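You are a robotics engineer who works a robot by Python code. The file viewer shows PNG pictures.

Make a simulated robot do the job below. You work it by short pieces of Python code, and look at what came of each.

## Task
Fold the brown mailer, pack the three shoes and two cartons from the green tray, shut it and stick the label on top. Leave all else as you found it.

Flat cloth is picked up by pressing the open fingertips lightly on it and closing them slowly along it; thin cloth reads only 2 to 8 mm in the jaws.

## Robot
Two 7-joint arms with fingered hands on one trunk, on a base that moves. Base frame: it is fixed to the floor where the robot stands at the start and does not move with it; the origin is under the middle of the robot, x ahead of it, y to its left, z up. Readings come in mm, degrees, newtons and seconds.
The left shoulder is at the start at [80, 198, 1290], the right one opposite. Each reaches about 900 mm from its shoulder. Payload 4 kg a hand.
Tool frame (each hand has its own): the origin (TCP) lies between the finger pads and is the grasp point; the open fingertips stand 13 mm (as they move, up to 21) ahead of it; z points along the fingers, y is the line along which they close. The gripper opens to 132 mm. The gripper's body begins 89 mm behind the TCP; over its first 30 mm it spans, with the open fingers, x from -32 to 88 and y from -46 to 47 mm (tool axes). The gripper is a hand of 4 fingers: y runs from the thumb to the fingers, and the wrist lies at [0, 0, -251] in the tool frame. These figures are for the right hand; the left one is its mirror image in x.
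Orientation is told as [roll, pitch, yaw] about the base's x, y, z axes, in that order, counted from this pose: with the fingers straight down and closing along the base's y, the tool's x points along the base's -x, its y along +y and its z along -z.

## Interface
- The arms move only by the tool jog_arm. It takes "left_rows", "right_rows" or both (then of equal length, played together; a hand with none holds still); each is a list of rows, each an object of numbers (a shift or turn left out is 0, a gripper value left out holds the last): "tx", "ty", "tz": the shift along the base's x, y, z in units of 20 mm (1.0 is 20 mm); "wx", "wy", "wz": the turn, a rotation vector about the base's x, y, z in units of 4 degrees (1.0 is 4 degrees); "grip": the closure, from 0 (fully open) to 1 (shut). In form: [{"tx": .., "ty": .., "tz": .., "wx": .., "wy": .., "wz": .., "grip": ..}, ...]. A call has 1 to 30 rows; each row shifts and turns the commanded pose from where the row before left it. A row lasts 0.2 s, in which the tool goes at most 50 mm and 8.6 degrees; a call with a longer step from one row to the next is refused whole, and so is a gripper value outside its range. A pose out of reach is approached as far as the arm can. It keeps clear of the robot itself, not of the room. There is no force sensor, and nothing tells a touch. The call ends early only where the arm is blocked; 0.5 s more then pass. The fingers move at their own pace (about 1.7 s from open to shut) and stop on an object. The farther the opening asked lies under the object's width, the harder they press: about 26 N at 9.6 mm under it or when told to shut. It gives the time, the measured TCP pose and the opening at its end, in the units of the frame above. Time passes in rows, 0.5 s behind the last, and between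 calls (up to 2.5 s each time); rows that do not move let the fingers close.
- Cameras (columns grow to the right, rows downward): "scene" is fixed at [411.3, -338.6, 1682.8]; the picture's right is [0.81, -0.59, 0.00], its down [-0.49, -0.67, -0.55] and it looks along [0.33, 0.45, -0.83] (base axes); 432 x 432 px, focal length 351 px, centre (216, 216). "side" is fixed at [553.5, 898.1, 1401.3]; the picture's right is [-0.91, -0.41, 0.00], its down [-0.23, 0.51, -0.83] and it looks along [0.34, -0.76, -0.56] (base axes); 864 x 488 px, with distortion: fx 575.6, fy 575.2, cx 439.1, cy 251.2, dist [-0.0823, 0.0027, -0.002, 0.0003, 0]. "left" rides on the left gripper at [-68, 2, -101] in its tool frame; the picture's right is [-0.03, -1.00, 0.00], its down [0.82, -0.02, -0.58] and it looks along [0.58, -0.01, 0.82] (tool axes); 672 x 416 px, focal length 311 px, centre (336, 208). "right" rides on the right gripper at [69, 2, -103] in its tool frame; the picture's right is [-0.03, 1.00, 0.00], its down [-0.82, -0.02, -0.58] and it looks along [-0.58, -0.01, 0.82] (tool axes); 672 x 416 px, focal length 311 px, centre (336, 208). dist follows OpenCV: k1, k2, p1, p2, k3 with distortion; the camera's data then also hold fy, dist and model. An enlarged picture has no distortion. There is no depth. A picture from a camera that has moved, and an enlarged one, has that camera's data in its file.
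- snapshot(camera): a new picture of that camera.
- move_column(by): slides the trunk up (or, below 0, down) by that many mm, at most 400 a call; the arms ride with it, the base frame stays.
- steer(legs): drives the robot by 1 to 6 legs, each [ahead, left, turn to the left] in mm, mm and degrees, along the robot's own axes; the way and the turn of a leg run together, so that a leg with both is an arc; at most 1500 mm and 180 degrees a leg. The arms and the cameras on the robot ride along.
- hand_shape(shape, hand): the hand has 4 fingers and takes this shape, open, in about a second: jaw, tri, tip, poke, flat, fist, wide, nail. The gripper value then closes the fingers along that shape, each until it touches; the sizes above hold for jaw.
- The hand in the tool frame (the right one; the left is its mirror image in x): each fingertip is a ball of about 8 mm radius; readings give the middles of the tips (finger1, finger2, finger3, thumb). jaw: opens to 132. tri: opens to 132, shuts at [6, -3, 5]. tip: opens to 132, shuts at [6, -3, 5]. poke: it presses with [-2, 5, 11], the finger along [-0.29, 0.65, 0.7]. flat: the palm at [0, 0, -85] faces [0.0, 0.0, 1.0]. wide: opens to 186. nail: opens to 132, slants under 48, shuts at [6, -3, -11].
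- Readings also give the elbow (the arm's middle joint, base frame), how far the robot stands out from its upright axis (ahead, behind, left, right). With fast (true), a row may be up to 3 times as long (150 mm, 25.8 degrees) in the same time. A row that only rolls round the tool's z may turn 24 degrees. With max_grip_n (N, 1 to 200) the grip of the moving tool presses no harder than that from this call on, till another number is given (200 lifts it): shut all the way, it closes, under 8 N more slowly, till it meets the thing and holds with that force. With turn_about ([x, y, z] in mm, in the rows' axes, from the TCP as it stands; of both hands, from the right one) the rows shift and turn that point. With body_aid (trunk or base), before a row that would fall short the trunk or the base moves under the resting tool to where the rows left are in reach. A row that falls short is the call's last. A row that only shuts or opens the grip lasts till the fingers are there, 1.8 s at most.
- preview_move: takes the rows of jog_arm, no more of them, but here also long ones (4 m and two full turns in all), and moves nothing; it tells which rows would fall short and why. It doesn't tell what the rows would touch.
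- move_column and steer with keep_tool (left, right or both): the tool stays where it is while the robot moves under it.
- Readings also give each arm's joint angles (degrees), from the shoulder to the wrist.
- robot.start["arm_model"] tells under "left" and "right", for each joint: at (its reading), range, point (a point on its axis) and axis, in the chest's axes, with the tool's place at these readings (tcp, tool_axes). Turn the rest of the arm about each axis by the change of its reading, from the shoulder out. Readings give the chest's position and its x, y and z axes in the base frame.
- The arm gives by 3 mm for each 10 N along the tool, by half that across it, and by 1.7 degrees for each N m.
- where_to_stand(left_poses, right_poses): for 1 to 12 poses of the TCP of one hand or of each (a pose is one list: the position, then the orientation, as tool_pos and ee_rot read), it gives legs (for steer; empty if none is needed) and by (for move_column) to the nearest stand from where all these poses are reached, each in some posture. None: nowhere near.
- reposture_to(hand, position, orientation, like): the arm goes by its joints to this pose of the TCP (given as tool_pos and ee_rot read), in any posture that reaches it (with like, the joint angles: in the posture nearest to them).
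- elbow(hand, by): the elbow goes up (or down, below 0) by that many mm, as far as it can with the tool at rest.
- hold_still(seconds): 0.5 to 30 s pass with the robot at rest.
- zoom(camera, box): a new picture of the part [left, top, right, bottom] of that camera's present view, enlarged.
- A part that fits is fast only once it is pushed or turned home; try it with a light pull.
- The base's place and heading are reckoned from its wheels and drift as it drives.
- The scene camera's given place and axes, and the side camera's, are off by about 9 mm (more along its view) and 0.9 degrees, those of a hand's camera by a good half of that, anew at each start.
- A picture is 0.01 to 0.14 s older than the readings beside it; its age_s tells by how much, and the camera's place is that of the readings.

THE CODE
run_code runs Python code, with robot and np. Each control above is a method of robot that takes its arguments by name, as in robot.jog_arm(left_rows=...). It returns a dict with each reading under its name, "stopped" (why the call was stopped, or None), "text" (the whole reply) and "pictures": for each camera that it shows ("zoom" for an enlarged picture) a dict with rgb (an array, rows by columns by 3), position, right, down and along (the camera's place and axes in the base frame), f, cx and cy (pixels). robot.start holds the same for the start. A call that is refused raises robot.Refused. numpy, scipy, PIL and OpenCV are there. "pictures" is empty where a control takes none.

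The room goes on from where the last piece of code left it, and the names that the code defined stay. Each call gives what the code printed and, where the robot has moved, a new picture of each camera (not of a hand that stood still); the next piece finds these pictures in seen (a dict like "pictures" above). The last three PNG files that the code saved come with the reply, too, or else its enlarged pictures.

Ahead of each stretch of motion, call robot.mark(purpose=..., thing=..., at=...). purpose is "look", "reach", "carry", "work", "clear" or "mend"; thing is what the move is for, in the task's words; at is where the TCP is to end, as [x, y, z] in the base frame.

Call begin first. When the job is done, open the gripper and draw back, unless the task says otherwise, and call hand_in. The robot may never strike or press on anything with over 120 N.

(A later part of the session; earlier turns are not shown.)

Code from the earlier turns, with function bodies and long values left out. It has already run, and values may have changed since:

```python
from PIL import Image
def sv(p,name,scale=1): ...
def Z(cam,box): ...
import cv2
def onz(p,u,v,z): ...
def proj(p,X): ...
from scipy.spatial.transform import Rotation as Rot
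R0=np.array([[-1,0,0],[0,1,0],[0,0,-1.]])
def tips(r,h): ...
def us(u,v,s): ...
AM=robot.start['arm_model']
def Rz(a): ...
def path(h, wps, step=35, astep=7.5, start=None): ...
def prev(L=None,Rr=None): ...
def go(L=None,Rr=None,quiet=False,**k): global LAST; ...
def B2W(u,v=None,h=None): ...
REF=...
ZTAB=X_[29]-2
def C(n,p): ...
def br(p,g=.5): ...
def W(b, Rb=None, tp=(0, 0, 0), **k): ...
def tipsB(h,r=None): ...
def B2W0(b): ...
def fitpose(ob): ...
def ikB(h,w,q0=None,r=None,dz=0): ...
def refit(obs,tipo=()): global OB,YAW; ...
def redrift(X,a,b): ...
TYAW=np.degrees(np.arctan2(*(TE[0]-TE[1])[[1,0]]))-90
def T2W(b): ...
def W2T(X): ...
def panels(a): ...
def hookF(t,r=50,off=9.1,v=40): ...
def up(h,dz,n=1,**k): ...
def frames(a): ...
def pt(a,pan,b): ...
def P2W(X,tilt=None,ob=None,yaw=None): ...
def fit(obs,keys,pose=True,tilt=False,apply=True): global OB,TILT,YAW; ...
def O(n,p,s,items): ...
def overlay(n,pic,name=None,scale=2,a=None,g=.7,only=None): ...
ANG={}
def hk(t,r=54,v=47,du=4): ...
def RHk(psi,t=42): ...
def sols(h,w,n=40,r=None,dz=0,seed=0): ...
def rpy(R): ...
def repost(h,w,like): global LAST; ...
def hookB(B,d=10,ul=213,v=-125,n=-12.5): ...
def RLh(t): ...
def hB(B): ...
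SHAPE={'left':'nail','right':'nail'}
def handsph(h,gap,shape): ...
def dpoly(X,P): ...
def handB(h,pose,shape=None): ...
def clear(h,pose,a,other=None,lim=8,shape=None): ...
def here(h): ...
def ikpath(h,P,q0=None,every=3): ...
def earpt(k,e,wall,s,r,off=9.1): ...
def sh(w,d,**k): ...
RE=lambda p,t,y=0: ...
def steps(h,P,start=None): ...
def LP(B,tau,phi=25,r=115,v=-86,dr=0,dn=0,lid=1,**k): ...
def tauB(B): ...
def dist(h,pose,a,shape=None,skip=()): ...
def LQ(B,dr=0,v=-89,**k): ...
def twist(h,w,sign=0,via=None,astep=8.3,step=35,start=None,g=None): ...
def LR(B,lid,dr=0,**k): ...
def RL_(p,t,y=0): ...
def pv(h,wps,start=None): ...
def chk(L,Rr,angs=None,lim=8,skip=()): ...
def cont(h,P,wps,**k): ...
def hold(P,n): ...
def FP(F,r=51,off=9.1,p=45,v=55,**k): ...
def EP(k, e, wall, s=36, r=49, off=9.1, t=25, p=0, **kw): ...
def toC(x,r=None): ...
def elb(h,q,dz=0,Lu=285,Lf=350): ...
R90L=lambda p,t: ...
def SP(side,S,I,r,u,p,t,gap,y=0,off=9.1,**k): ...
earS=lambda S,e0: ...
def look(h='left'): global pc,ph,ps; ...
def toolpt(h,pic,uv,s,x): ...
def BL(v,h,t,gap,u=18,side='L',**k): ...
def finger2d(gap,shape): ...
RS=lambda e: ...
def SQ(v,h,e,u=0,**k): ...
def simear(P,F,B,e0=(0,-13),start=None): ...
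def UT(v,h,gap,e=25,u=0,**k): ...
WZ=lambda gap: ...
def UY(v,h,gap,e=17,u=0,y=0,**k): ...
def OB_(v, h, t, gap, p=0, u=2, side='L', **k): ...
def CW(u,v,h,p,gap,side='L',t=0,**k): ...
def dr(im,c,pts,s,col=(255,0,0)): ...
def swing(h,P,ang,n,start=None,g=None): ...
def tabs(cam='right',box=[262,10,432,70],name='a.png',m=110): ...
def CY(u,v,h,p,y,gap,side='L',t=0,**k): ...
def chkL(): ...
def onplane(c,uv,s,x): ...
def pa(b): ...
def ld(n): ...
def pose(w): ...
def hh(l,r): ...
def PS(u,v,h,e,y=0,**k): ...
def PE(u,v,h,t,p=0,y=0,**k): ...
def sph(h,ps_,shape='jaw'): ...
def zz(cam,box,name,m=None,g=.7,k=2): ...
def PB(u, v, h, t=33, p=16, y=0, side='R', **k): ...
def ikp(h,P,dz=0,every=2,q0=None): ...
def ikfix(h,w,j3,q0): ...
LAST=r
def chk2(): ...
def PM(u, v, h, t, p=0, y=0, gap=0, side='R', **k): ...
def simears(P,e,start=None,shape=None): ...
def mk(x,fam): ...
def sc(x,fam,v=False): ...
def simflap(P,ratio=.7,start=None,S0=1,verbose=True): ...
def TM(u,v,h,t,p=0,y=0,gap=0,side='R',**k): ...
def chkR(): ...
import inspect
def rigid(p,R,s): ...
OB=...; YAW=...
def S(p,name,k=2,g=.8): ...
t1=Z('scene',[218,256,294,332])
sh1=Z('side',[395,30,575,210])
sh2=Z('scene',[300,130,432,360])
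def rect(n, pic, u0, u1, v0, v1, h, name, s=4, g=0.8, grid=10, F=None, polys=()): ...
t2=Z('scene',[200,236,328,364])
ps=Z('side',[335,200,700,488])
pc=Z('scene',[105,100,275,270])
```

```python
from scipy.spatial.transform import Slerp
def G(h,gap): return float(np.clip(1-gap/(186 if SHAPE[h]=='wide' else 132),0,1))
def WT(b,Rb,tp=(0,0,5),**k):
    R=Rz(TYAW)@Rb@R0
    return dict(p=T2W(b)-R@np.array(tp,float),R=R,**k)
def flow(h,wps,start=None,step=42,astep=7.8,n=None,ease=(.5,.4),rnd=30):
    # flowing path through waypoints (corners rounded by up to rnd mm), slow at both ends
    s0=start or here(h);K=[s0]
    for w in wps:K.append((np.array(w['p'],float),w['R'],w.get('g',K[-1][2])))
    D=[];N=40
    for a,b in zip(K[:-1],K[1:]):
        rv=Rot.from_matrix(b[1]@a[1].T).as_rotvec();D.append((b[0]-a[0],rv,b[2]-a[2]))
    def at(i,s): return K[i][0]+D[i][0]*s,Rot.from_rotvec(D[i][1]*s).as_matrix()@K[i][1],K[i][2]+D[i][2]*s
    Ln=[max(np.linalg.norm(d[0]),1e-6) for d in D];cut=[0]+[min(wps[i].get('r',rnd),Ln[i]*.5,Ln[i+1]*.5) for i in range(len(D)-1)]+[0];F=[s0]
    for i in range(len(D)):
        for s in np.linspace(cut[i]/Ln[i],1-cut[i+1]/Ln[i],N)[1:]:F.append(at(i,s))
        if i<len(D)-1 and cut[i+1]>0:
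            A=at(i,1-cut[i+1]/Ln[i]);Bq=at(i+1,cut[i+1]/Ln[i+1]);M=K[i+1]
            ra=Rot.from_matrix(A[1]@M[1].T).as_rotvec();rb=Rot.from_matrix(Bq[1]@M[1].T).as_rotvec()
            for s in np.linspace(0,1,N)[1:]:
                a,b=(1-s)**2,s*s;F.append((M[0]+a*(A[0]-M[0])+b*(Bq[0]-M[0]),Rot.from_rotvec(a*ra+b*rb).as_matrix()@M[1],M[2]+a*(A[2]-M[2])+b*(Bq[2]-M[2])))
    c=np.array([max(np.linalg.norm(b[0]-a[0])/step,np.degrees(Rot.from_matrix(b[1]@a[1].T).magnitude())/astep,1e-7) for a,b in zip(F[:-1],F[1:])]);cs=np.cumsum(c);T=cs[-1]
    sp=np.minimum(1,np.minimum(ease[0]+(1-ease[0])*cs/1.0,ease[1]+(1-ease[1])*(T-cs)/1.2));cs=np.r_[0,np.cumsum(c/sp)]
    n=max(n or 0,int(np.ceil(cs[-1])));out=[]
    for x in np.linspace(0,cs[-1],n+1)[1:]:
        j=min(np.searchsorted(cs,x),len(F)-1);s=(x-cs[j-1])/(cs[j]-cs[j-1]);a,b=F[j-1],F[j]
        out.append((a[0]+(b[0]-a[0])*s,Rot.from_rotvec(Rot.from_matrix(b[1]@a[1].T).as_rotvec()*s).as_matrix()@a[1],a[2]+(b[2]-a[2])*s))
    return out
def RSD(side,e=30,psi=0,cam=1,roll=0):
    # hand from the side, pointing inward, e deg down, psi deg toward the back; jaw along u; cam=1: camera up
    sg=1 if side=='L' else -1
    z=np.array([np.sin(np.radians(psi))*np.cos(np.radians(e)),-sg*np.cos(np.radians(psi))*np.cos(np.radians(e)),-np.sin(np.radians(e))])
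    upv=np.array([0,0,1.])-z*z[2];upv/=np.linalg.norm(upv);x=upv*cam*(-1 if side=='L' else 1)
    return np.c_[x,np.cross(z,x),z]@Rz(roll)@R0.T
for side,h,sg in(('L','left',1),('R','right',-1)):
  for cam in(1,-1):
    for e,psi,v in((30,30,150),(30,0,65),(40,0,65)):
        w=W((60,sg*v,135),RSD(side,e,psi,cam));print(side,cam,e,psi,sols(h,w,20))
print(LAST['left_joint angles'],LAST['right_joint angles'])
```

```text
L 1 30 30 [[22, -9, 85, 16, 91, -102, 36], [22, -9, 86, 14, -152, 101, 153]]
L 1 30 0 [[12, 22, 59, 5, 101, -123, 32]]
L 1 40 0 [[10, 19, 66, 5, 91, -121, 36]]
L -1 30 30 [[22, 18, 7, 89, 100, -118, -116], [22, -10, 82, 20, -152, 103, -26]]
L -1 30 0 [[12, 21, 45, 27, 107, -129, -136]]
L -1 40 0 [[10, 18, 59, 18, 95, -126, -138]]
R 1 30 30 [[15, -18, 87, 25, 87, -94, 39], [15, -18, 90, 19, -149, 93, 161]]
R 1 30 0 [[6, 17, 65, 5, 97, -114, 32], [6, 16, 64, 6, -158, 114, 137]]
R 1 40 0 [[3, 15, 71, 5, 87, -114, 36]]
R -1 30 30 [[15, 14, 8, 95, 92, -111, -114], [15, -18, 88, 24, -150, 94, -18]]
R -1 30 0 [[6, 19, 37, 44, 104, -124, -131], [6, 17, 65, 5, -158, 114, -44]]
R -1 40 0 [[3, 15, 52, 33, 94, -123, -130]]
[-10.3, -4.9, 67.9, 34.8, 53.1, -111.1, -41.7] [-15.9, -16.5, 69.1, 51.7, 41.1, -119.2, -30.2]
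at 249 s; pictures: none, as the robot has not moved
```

```python
def fake(dx=0,dy=0,dz=0):
    r=dict(LAST);r['chest position']=(np.array(LAST['chest position'])+Rz(-12.1)@np.array([dx,dy,dz],float)).tolist();return r
qR=[-16,-16,69,52,41,-119,-30]
poses={'blue':('right',WT((148.5,-389.3,16),RE(0,2,-3.7))),
'rshoe':('right',WT((154,-488,17),RE(0,-8,0))),
'near+':('right',WT((98,-396,16),RE(0,0,90))),
'far+':('right',WT((198,-405,16),RE(0,0,90))),
'far+t':('right',WT((198,-405,16),RE(0,-9,90))),
'far-':('right',WT((198,-405,16),RE(0,9,-90))),
'red':('right',WT((65,-525,32),RE(0,0,90))),
'pl_blue':('right',W((-3,46,22),RE(3,15,0),(0,0,5))),
'pl_out':('right',W((0,-58,20),RE(3,-17,0),(0,0,5))),
'pl_top':('right',W((0,-35,36),RE(0,0,90),(0,0,5))),
'Rpinch':('right',W((66,-60,135),RSD('R',30,5,1))),
'Lpinch':('left',W((66,60,135),RSD('L',30,5,1))),
'Lstart':('left',W((80,150,135),RSD('L',30,30,1))),
}
for st in((0,0,0),(0,0,-120),(0,0,-200),(80,0,0),(80,0,-80)):
    print(st);r=fake(*st)
    for k,(h,w) in poses.items():
        q,e=ikB(h,w,qR if k[0] not in'RL' else [12,0,65,30,95,-110,35],r)
        print('  ',k,q.round().astype(int).tolist(),'' if e<1 else 'SHORT %.0f'%e)
```

```text
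(0, 0, 0)
   blue [20, 24, 42, 29, 42, -118, -65] 
   rshoe [24, 35, 31, 28, 28, -109, -79] 
   near+ [21, 12, 41, 51, 48, -132, -152] 
   far+ [19, 48, 14, 29, 36, -111, -162] 
   far+t [20, 31, 27, 39, 38, -108, -164] 
   far- [20, 28, 43, 19, 33, -99, 11] 
   red [36, 23, 34, 48, 48, -132, -167] 
   pl_blue [-25, 6, 57, 36, 48, -110, -29] 
   pl_out [-28, 12, 56, 28, 28, -126, -18] 
   pl_top [-23, 11, 51, 43, 48, -132, -109] 
   Rpinch [6, 11, 60, 23, 97, -112, 39] 
   Lpinch [12, 16, 58, 18, 101, -120, 38] 
   Lstart [21, -2, 68, 31, 92, -104, 43] 
(0, 0, -120)
   blue [20, 26, 58, 25, 56, -140, -51] 
   rshoe [24, 35, 44, 29, 41, -132, -68] 
   near+ [21, 13, 60, 44, 70, -160, -130] 
   far+ [19, 46, 27, 35, 52, -137, -146] 
   far+t [20, 33, 38, 42, 51, -132, -150] 
   far- [20, 30, 58, 17, 43, -118, 21] 
   red [36, 24, 50, 43, 71, -160, -144] 
   pl_blue [-25, 8, 72, 33, 59, -130, -14] 
   pl_out [-29, 13, 72, 22, 42, -148, -7] 
   pl_top [-23, 13, 69, 34, 67, -156, -90] 
   Rpinch [6, 12, 73, 21, 103, -122, 57] 
   Lpinch [12, 17, 71, 16, 110, -131, 57] 
   Lstart [21, -1, 81, 30, 97, -115, 60] 
(0, 0, -200)
   blue [20, 32, 65, 17, 66, -153, -40] 
   rshoe [24, 41, 48, 26, 50, -146, -59] 
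   near+ [21, 17, 83, 17, 69, -159, -131] 
   far+ [19, 52, 31, 33, 65, -154, -133] 
   far+t [20, 38, 43, 39, 62, -147, -139] 
   far- [20, 36, 63, 12, 49, -129, 28] 
   red [36, 29, 71, 17, 71, -160, -144] 
   pl_blue [-25, 15, 80, 24, 67, -140, -5] 
   pl_out [-29, 21, 82, 10, 53, -160, 3] 
   pl_top [-23, 20, 84, 13, 71, -160, -86] 
   Rpinch [6, 19, 79, 17, 108, -128, 68] 
   Lpinch [12, 24, 77, 12, 115, -137, 68] 
   Lstart [21, 6, 87, 26, 102, -121, 71] 
(80, 0, 0)
   blue [23, 0, 60, 42, 48, -128, -62] 
   rshoe [28, 10, 49, 42, 34, -121, -78] 
   near+ [25, -7, 52, 64, 54, -140, -150] 
   far+ [21, 19, 37, 47, 46, -128, -155] 
   far+t [23, 9, 42, 55, 45, -120, -161] 
   far- [23, 2, 63, 33, 39, -109, 13] 
   red [41, 5, 45, 60, 56, -142, -165] 
   pl_blue [-29, -15, 69, 49, 49, -114, -21] 
   pl_out [-33, -10, 71, 38, 34, -135, -9] 
   pl_top [-27, -10, 64, 55, 53, -139, -99] 
   Rpinch [7, -15, 77, 35, 99, -116, 45] 
   Lpinch [14, -11, 76, 30, 105, -126, 45] 
   Lstart [26, -25, 82, 42, 96, -111, 45] 
(80, 0, -80)
   blue [23, 0, 72, 38, 59, -144, -51] 
   rshoe [28, 10, 59, 41, 44, -136, -69] 
   near+ [25, -9, 68, 58, 71, -161, -133] 
   far+ [21, 19, 47, 46, 59, -147, -142] 
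   far+t [23, 10, 51, 55, 55, -137, -149] 
   far- [23, 3, 74, 30, 46, -122, 20] 
   red [41, 3, 63, 51, 70, -160, -150] 
   pl_blue [-29, -15, 80, 48, 57, -128, -11] 
   pl_out [-33, -11, 85, 33, 45, -150, 0] 
   pl_top [-27, -11, 80, 47, 67, -156, -86] 
   Rpinch [7, -15, 87, 35, 104, -123, 57] 
   Lpinch [14, -11, 87, 29, 112, -134, 58] 
   Lstart [26, -26, 92, 43, 100, -118, 58]
at 249 s; pictures: none, as the robot has not moved
```

```python
pl,Rl,gl=here('left');pr,Rr_,gr=here('right')
wl=[dict(p=pl+[0,0,95],R=Rl,r=35),W((0,150,150),RSD('L',45,25,1,roll=0),g=1.,r=70),W((95,200,140),RSD('L',30,30,1),g=1.)]
# blend the turn evenly: middle key halfway round
Rend=wl[2]['R'];rv=Rot.from_matrix(Rend@Rl.T).as_rotvec();print(np.degrees(np.linalg.norm(rv)))
wl[1]['R']=Rot.from_rotvec(rv*.6).as_matrix()@Rl
wl[1]['p']=B2W((-5,185,150))
Lp=flow('left',wl)
wr=[dict(p=pr+[0,0,80],R=Rr_,r=25),WT((85,-230,115),RE(5,2,-3),g=G('right',50),r=80),WT((148.5,-389.3,85),RE(0,2,-3.7),g=G('right',65),r=25),WT((148.5,-389.3,50),RE(0,2,-3.7),g=G('right',65))]
Rp=flow('right',wr)
print(len(Lp),len(Rp));print(ikp('left',Lp,every=3));print(ikp('right',Rp,every=3))
chk(Lp,Rp,lim=10);prev(Lp,Rp);print(steps('left',Lp) if 0 else '')
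```

```text
120.49473039083608
19 11
[(0, [-10, -4, 67, 34, 53, -111, -42]), (3, [-7, -5, 82, 30, 65, -126, -28]), (6, [4, -5, 87, 21, 77, -129, -15]), (9, [15, -4, 90, 13, 87, -130, -3]), (12, [23, 0, 89, 5, 93, -128, 8]), (15, [26, 5, 81, 5, 95, -119, 20]), (18, [26, 9, 74, 5, 93, -106, 30]), (19, [26, 10, 73, 5, 93, -104, 32])]
[(0, [-16, -17, 69, 52, 41, -119, -30]), (3, [-11, -17, 82, 49, 52, -136, -24]), (6, [5, -7, 78, 43, 56, -140, -37]), (9, [17, 18, 57, 32, 52, -135, -53]), (11, [20, 24, 44, 32, 47, -126, -60])]
0 ['L lid:box 8', 'L T:box 7', 'L HAND:pip+c/pip+o 20', 'R F:dip+c 4', 'R SR:ball-c 10']
1 ['L T:box 8', 'L HAND:pip+c/pip+o 22']
2 ['L T:box 9']
every row is in reach
left fingertips at the last pose, as now bent (base frame): [[880.0, 475.0, 974.0], [874.0, 493.0, 943.0], [865.0, 490.0, 943.0], [871.0, 474.0, 975.0]]
right fingertips at the last pose, as now bent (base frame): [[694.0, -63.0, 870.0], [728.0, -73.0, 869.0], [714.0, -121.0, 868.0], [679.0, -111.0, 868.0]]
at 249 s; pictures: scene, side
```

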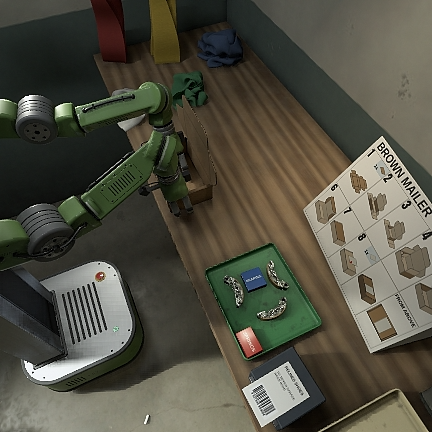

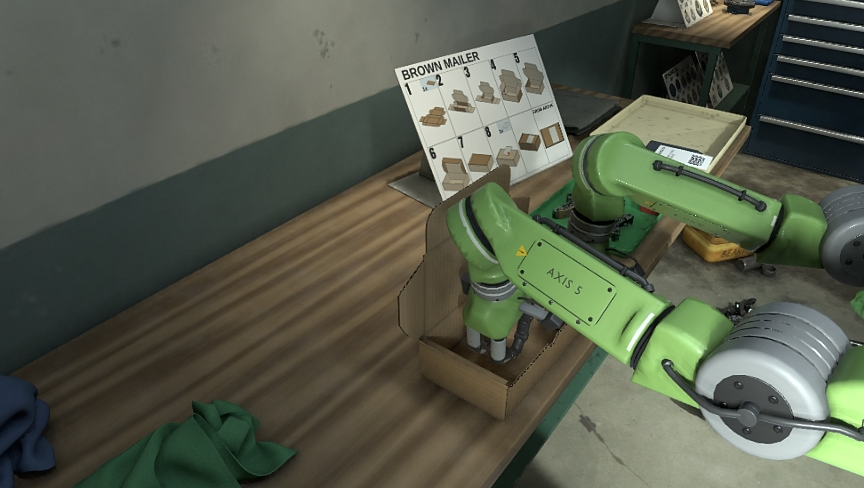

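```python
wl[0]['p']=pl+Rz(YAW)@np.array([-6,3,95.])
wl[2]=W((78,200,140),RSD('L',30,32,1),g=1.)
Lp=flow('left',wl)
wr=[dict(p=pr+Rz(YAW)@np.array([3,0,78.]),R=Rz(YAW)@RE(10,3,-3)@R0,r=25),WT((90,-230,105),RE(16,2,-3),g=G('right',50),r=80),WT((148.5,-389.3,80),RE(3,2,-3.7),g=G('right',65),r=25),WT((148.5,-389.3,48),RE(0,2,-3.7),g=G('right',65))]
Rp=flow('right',wr,n=14)
chk(Lp,Rp,lim=6)
robot.mark(purpose='reach',thing='blue carton',at=Rp[-1][0].tolist())
r=go(Lp,Rp)
def ovT(h,pic,polys,name,k=2):
    p=C(h,pic);im=cv2.resize(br(pic,.8)['rgb'],None,fx=k,fy=k,interpolation=cv2.INTER_CUBIC)
    for P in polys:
        q=(proj(p,np.array([T2W(x) for x in P]))+.5)*k-.5;cv2.polylines(im,[(q*16).round().astype(np.int32)],True,(255,0,0),1,cv2.LINE_AA,4)
    Image.fromarray(im).save(name)
BLUE=[(125,-362.6,20.7),(175.9,-365.8,20.7),(172,-416.1,20.7),(121,-412.7,20.7)]
RED=[(45.5,-495.3,20.8),(84.7,-495.5,20.8),(85.5,-553.9,20.8),(46.7,-554.9,20.8)]
circ=lambda u,v,h,r=4:[(u+r*np.cos(a),v+r*np.sin(a),h) for a in np.linspace(0,6.28,16)]
ps=Z('side',[335,200,700,488]);overlay('side',ps,'a.png',1.5)
pc=Z('scene',[105,100,275,270]);overlay('scene',pc,'b.png',2.5)
ph=robot.snapshot(camera='right')['pictures']['right'];ovT('right',ph,[BLUE,circ(84.8,-361.4,22.5),circ(214,-439,22.5),circ(189,-470,22.5)],'c.png')
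```

```text
0 ['L HAND:pip+c/pip+o 20', 'R F:mid+c 4']
left B [ 77.4 200.2 142.6] err [-0.5  0.3  2.6] aerr 0.4 gap 0.1 q [27, 1, 83, 5, 92, -103, 32]
right B [  58.7 -398.5   52.2] err [ 2.4  0.5 -0.8] aerr 0.3 gap 64.5 q [19, 25, 47, 27, 45, -124, -62]
t 254.1 chest z 1285.9
at 254 s; pictures: scene, right, left, side, a.png, b.png, c.png
```

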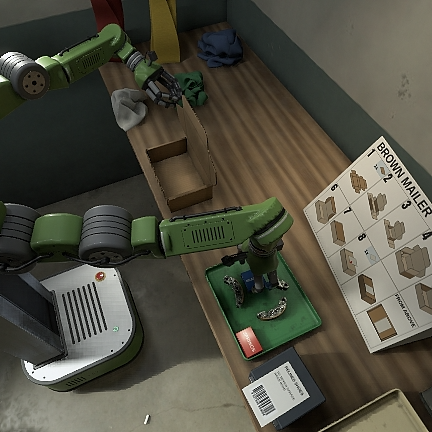

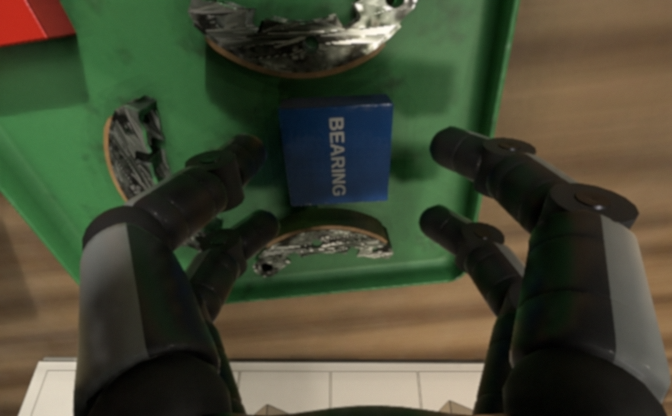

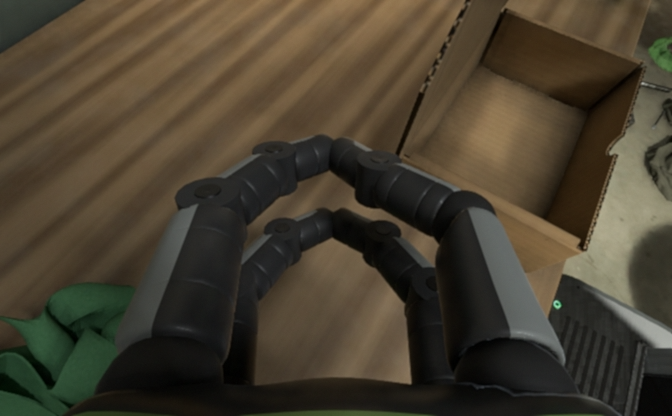

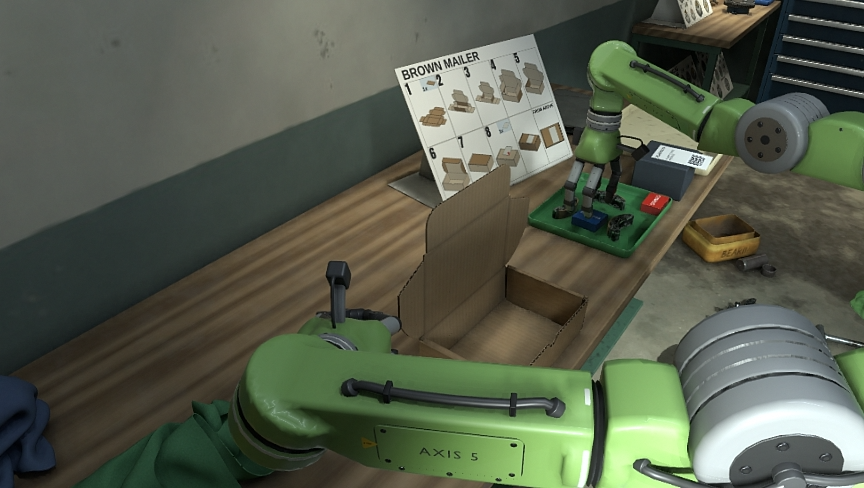

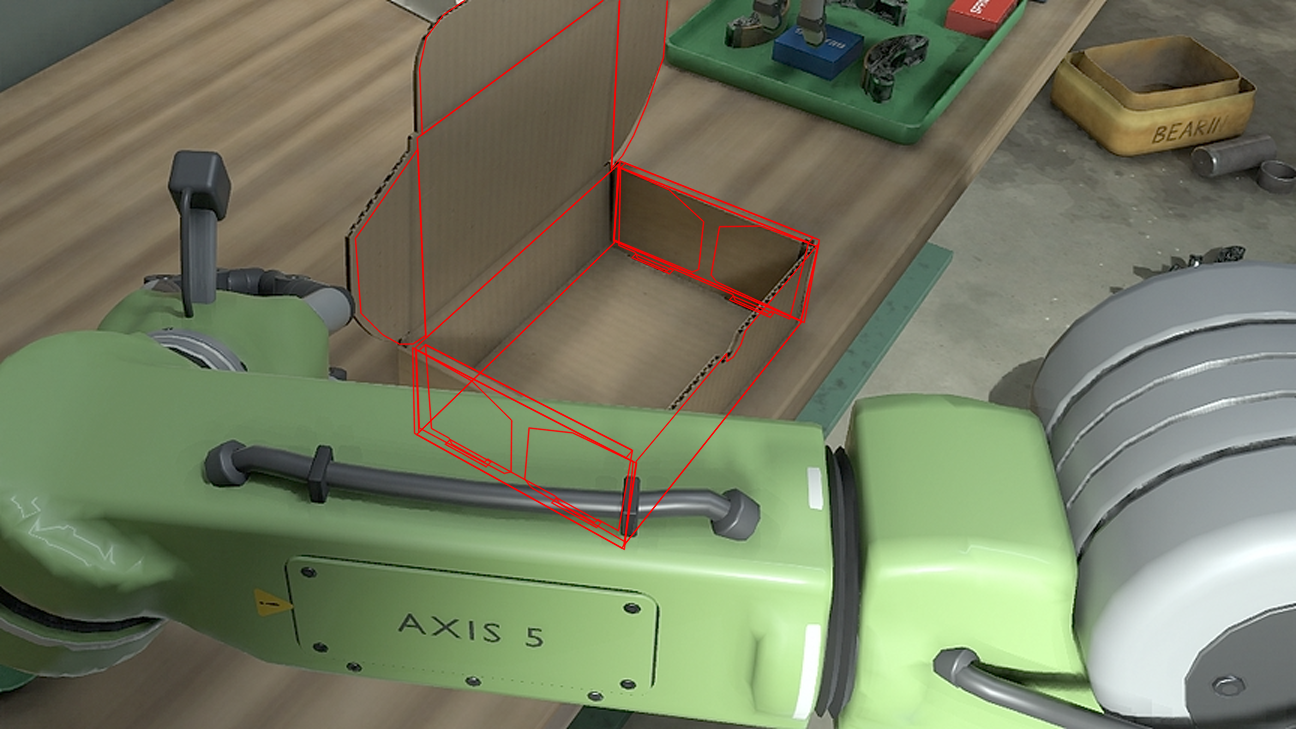

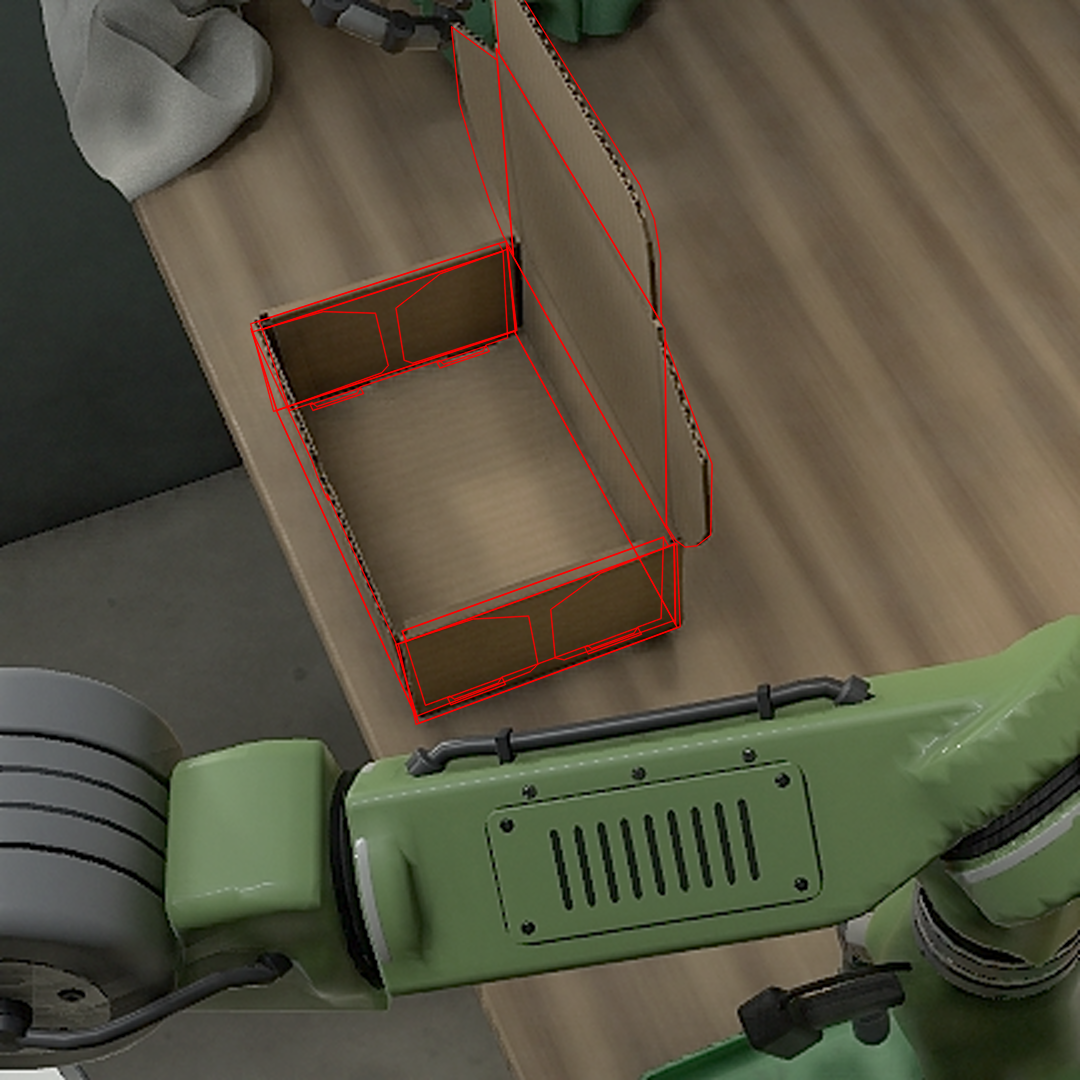

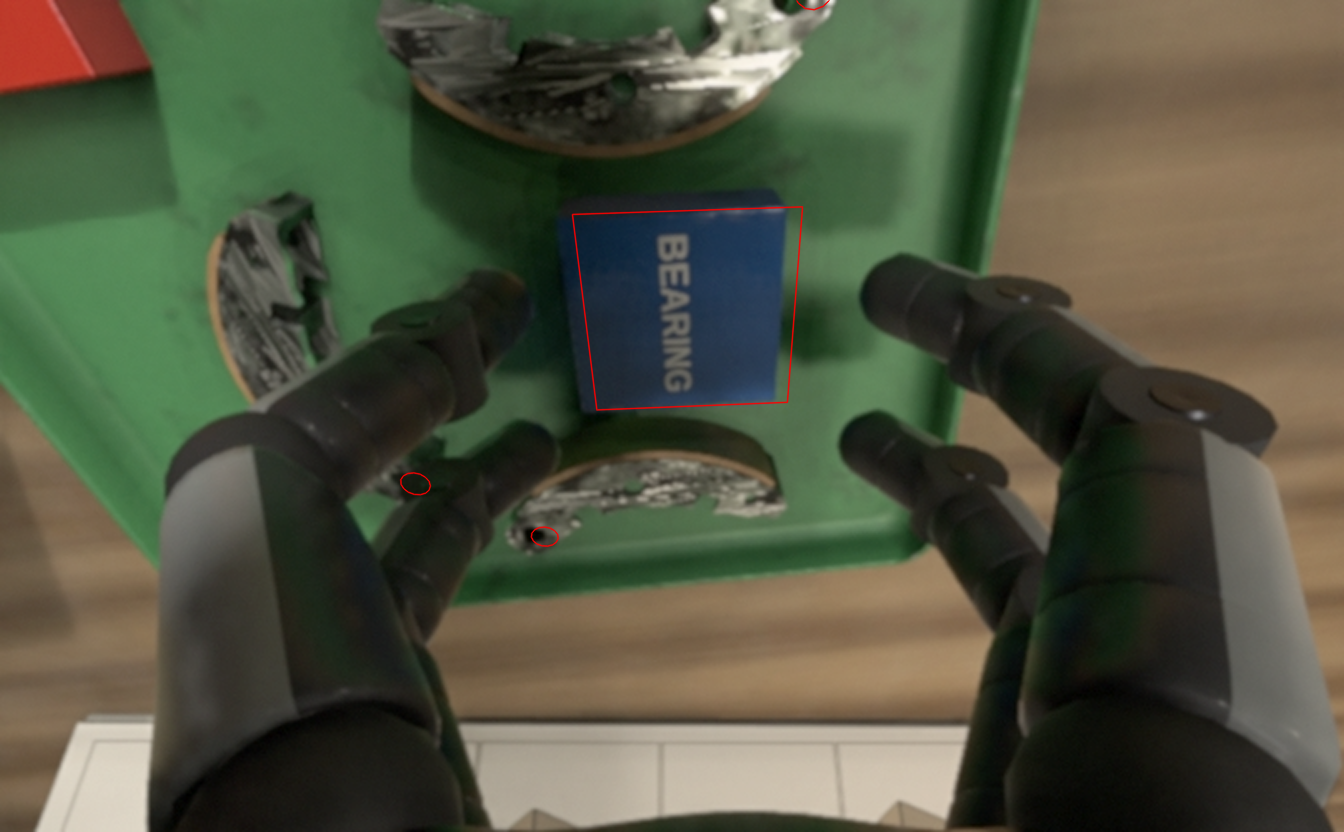

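```python
a=Z('scene',[143,145,191,170]);S(a,'a.png',2.5,g=.6)
b=Z('side',[498,258,594,325]);S(b,'b.png',1.5,g=.6)
c=Z('left',[470,0,660,140]);S(c,'c.png',2,g=.6)
```

```text
at 254 s; pictures: a.png, b.png, c.png
```

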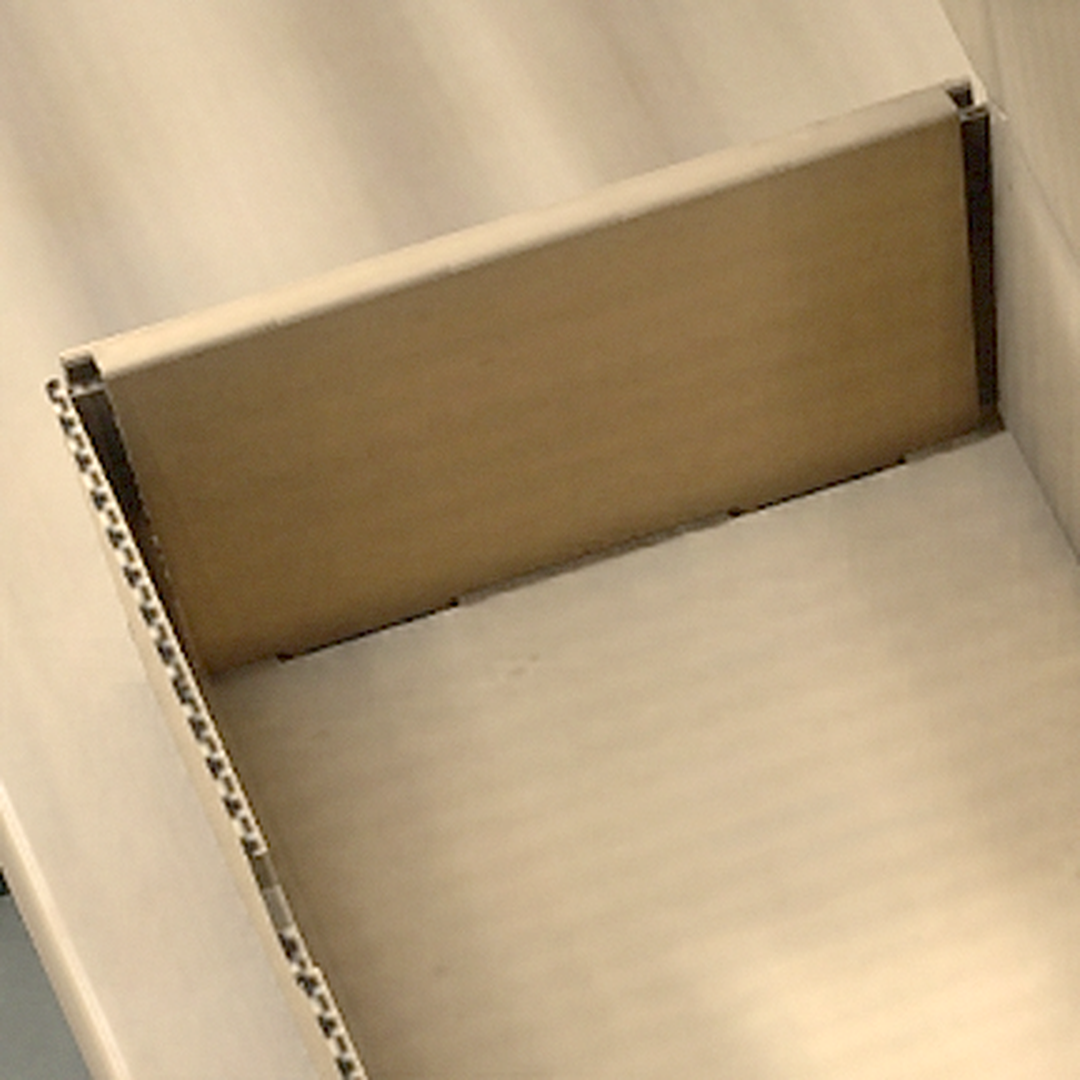

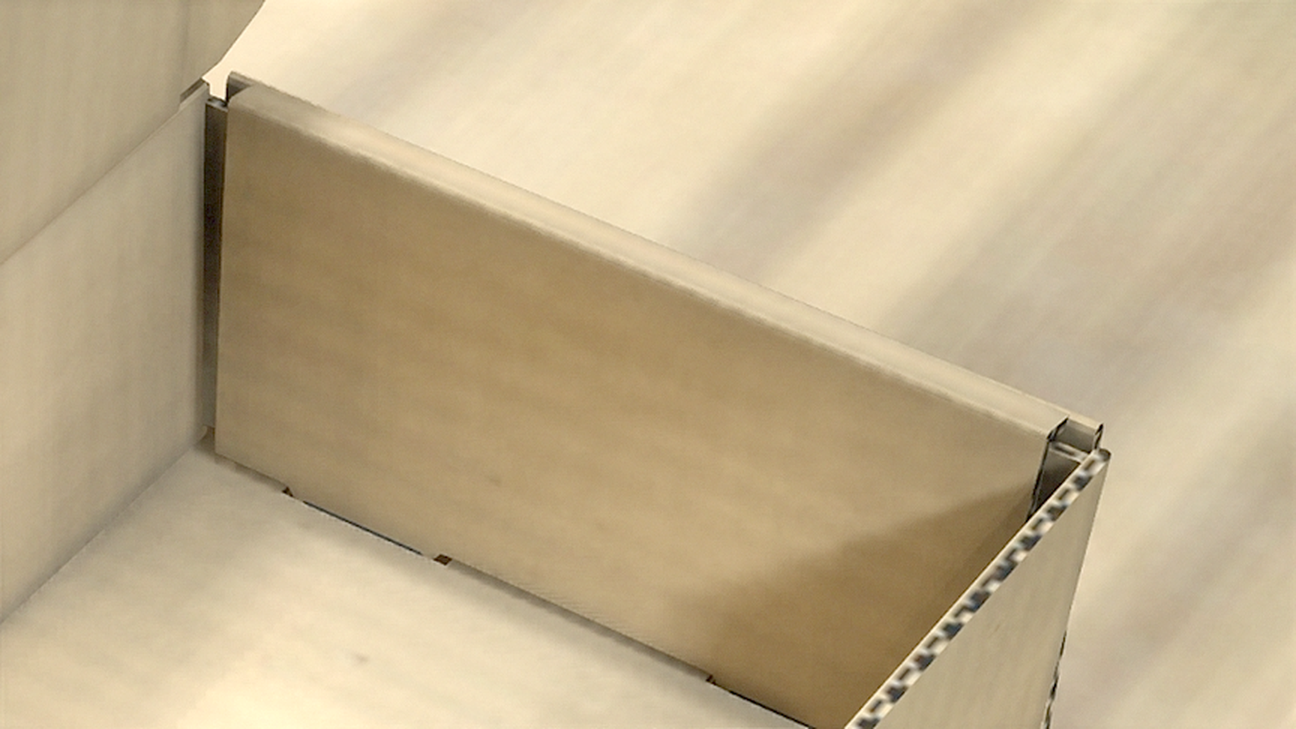

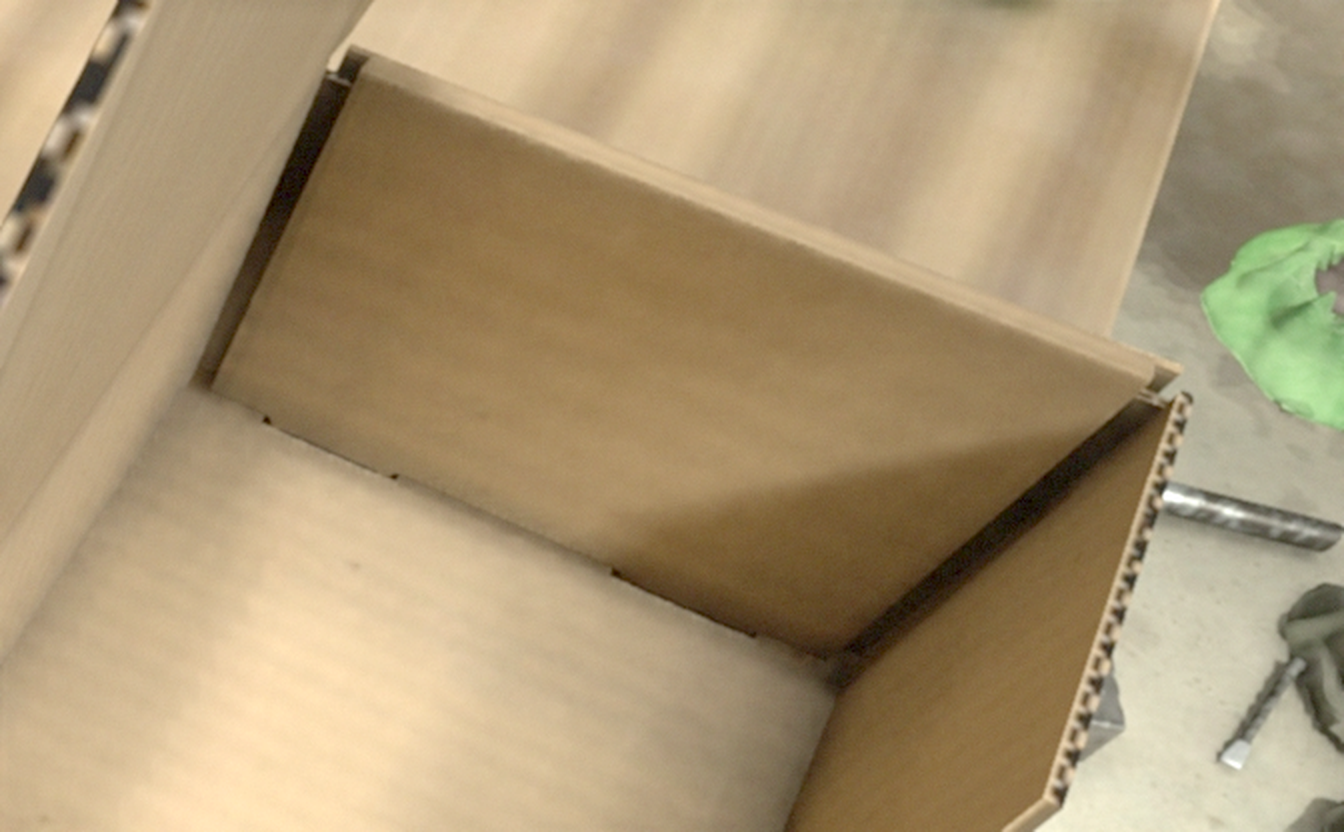

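```python
obs=O('scene',a,2.5,[('base',(-48.8,99,2.4),(280,662)),('base',(-21.2,99,2.4),(458,604)),('base',(21.2,99,2.4),(735,517)),('base',(48.8,99,2.4),(906,461))])
obs+=O('side',b,1.5,[('base',(48.8,-99,2.4),(283,494)),('base',(21.2,-99,2.4),(443,565)),('base',(-21.2,-99,2.4),(707,682))])
obs+=O('left',c,2,[('base',(48.8,-99,2.4),(265,422)),('base',(21.2,-99,2.4),(392,479)),('base',(-21.2,-99,2.4),(612,574)),('base',(-48.8,-99,2.4),(755,637))])
obs+=O('side',ps,1.5,[('dL',(231.7,150.2),(347,237)),('F',(-118,0),(728,361))])
obs+=O('scene',pc,2.5,[('dR',(231.7,-150.2),(706,460)),('dL',(231.7,150.2),(456,25)),('lid',(257.5,-96),(657,318))])
fit(obs,['lid','dL','dR','F'])
overlay('side',ps,'a.png',1.5);overlay('scene',pc,'b.png',2.5);pl_=robot.snapshot(camera='left')['pictures']['left'];overlay('left',pl_,'c.png',2)
p=C('right',ph)
for uv in((558,214),(786,207),(775,403),(582,411)):print(W2T(onz(p,*us(*uv,2),ZTAB+20.7)))
```

```text
T [95.4 11.8] yaw-T -1.3 tilt [-0. -0.  0.] {'lid': 1.0, 'dL': 4.4, 'dR': 1.6, 'F': 84.4}
res [0.4 0.5 0.9 0.8 1.5 1.8 1.2 6.4 5.9 6.8 6.8 1.2 0.7 1.9 0.7 5. ]
[ 120.7 -415.7   20.7]
[ 124.7 -366.1   20.7]
[ 175.9 -369.    20.7]
[ 172.  -419.9   20.7]
at 254 s; pictures: a.png, b.png, c.png
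```

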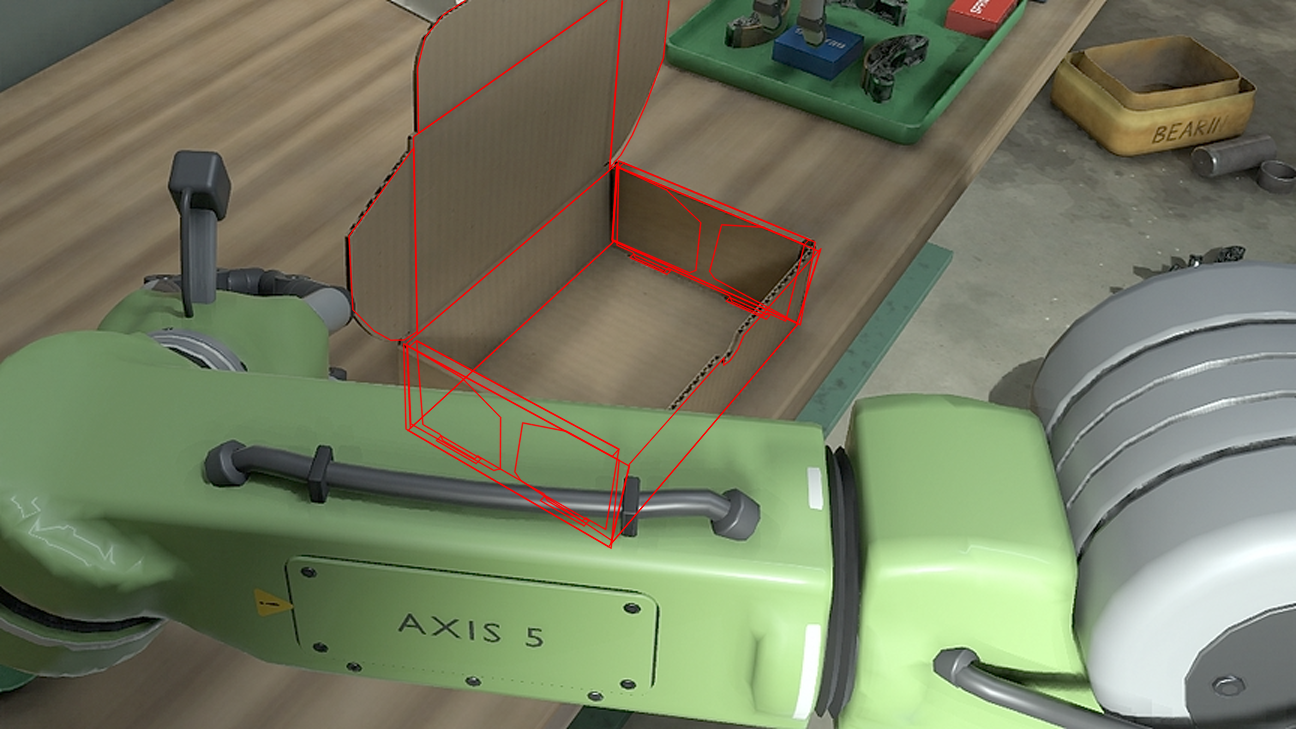

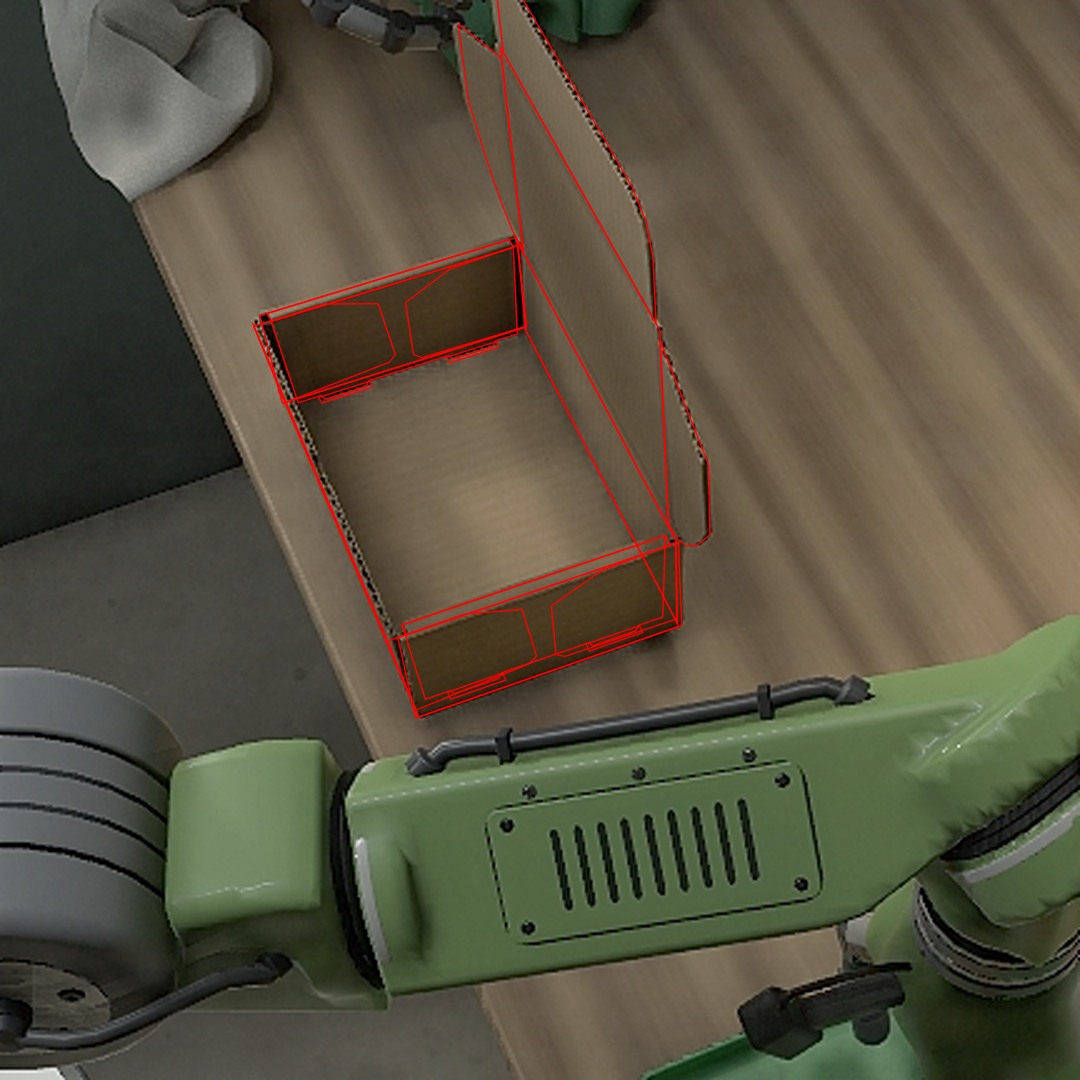

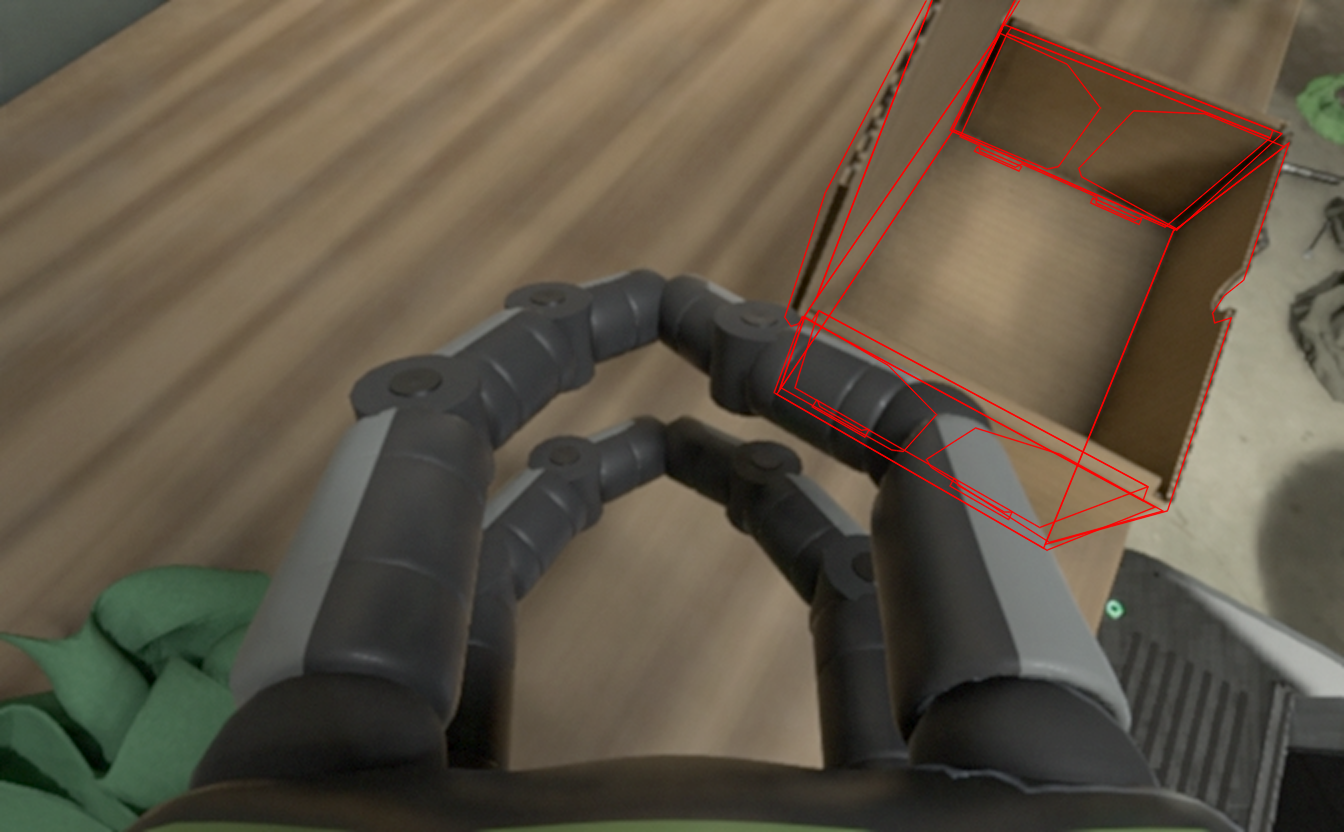

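```python
ANG['F']=86
OB=OB+(Rz(TYAW)@np.array([0,-1.5,0]))[:2]
h='right'
Pd=flow(h,[WT((147,-392.7,16.3),RE(0,2,-3.7),g=G(h,62))],step=20)
robot.mark(purpose='reach',thing='blue carton',at=Pd[-1][0].tolist())
r=go(None,Pd+[(Pd[-1][0],Pd[-1][1],G(h,30))],max_grip_n=15)
print(np.array([W2T(x) for x in tips(LAST,h)]))
gap=LAST['right_finger_gap']
if not r['stopped'] and 46<gap<55:
    Pc=flow(h,[WT((145,-392,70),RE(3,3,-3),r=30),W((-22,-190,112),RE(12,10,0),(0,0,5),r=70),W((-8,22,112),RE(6,15,0),(0,0,5),r=25),W((-4,36,72),RE(3,15,0),(0,0,5))])
    chk(None,[(p,R,G(h,51)) for p,R,g in Pc],lim=6);print(ikp(h,Pc,every=4))
    Ppl=flow(h,[W((-3,44,23),RE(2,15,0),(0,0,5),g=G(h,58))],start=Pc[-1]);print('place');chk(None,Ppl,lim=6)
```

```text
left B [ 69.4 201.4 142.4] err [-0.6  0.3  2.4] aerr 0.5 gap 0.1 q [27, 1, 82, 5, 92, -103, 32]
right B [  64.6 -402.7   19. ] err [ 3.6 -1.7 -2.3] aerr 0.4 gap 47.1 q [20, 25, 42, 28, 42, -118, -66]
t 256.2 chest z 1285.9
[[ 135.4 -361.6   15.2]
 [ 170.6 -364.5   14.8]
 [ 167.  -425.4   13.3]
 [ 130.4 -423.6   13.3]]
[(0, [20, 24, 43, 29, 42, -118, -65]), (4, [14, -3, 72, 41, 55, -131, -51]), (8, [-4, -22, 85, 52, 56, -129, -36]), (12, [-22, -4, 77, 37, 53, -122, -22]), (14, [-24, 4, 67, 32, 51, -116, -24])]
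place
2 ['R base:ball-c 3', 'R TABLE:ball-c 5']
at 256 s; pictures: scene, right, side
```

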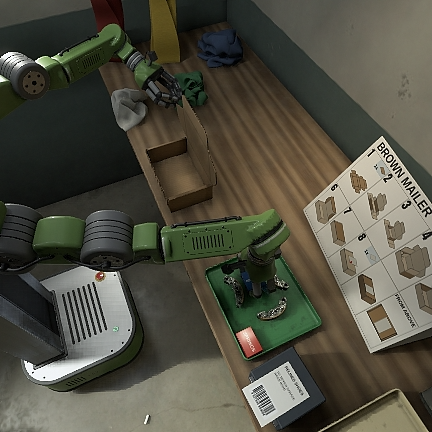

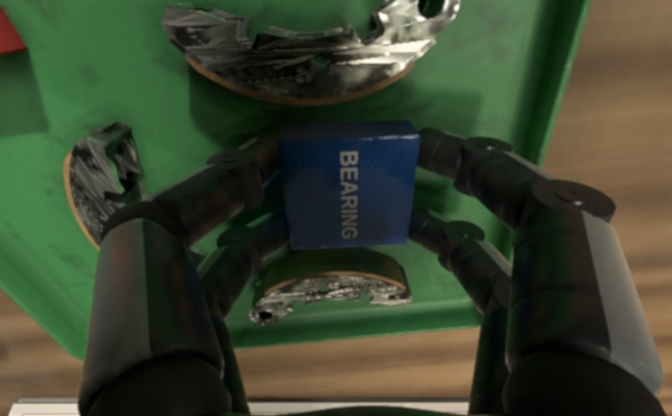

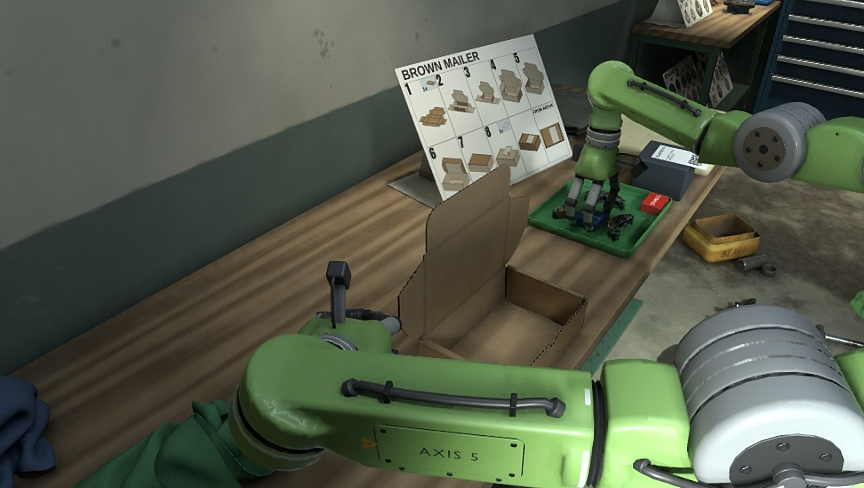

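```python
Pc=flow(h,[WT((145,-392,70),RE(3,3,-3),r=30),W((-22,-190,112),RE(12,10,0),(0,0,5),r=70),W((-8,34,112),RE(6,15,0),(0,0,5),r=35),W((-3,45,23),RE(2,15,0),(0,0,5))],ease=(.45,.25))
chk(None,[(p,R,G(h,51)) for p,R,g in Pc],lim=6)
robot.mark(purpose='carry',thing='blue carton',at=Pc[-1][0].tolist())
r=go(None,Pc);print(tipsB(h))
def lk(h='right'):
    global ps,pc,ph,pl_
    ps=Z('side',[380,200,640,420]);S(ps,'a.png',1.5,.7)
    pl_=Z('left',[400,0,672,260]);S(pl_,'b.png',2,.7)
    ph=robot.snapshot(camera=h)['pictures'][h];overlay(h,ph,'c.png',2)
lk()
```

```text
15 ['R base:ball-c 4', 'R TABLE:ball-c 6']
left B [ 68.6 203.4 141.9] err [-0.9  2.4  1.9] aerr 0.5 gap 0.1 q [27, 1, 83, 5, 92, -103, 33]
right B [-1.6 43.7 27.3] err [ 1.5 -0.4 -0.6] aerr 0.2 gap 47.1 q [-24, 7, 60, 30, 47, -108, -29]
t 260.6 chest z 1283.0
[[-19.2  74.8  30. ]
 [ 16.1  74.3  30.8]
 [ 17.   15.3  15.6]
 [-19.5  14.7  14.1]]
at 261 s; pictures: scene, right, side, a.png, b.png, c.png
```

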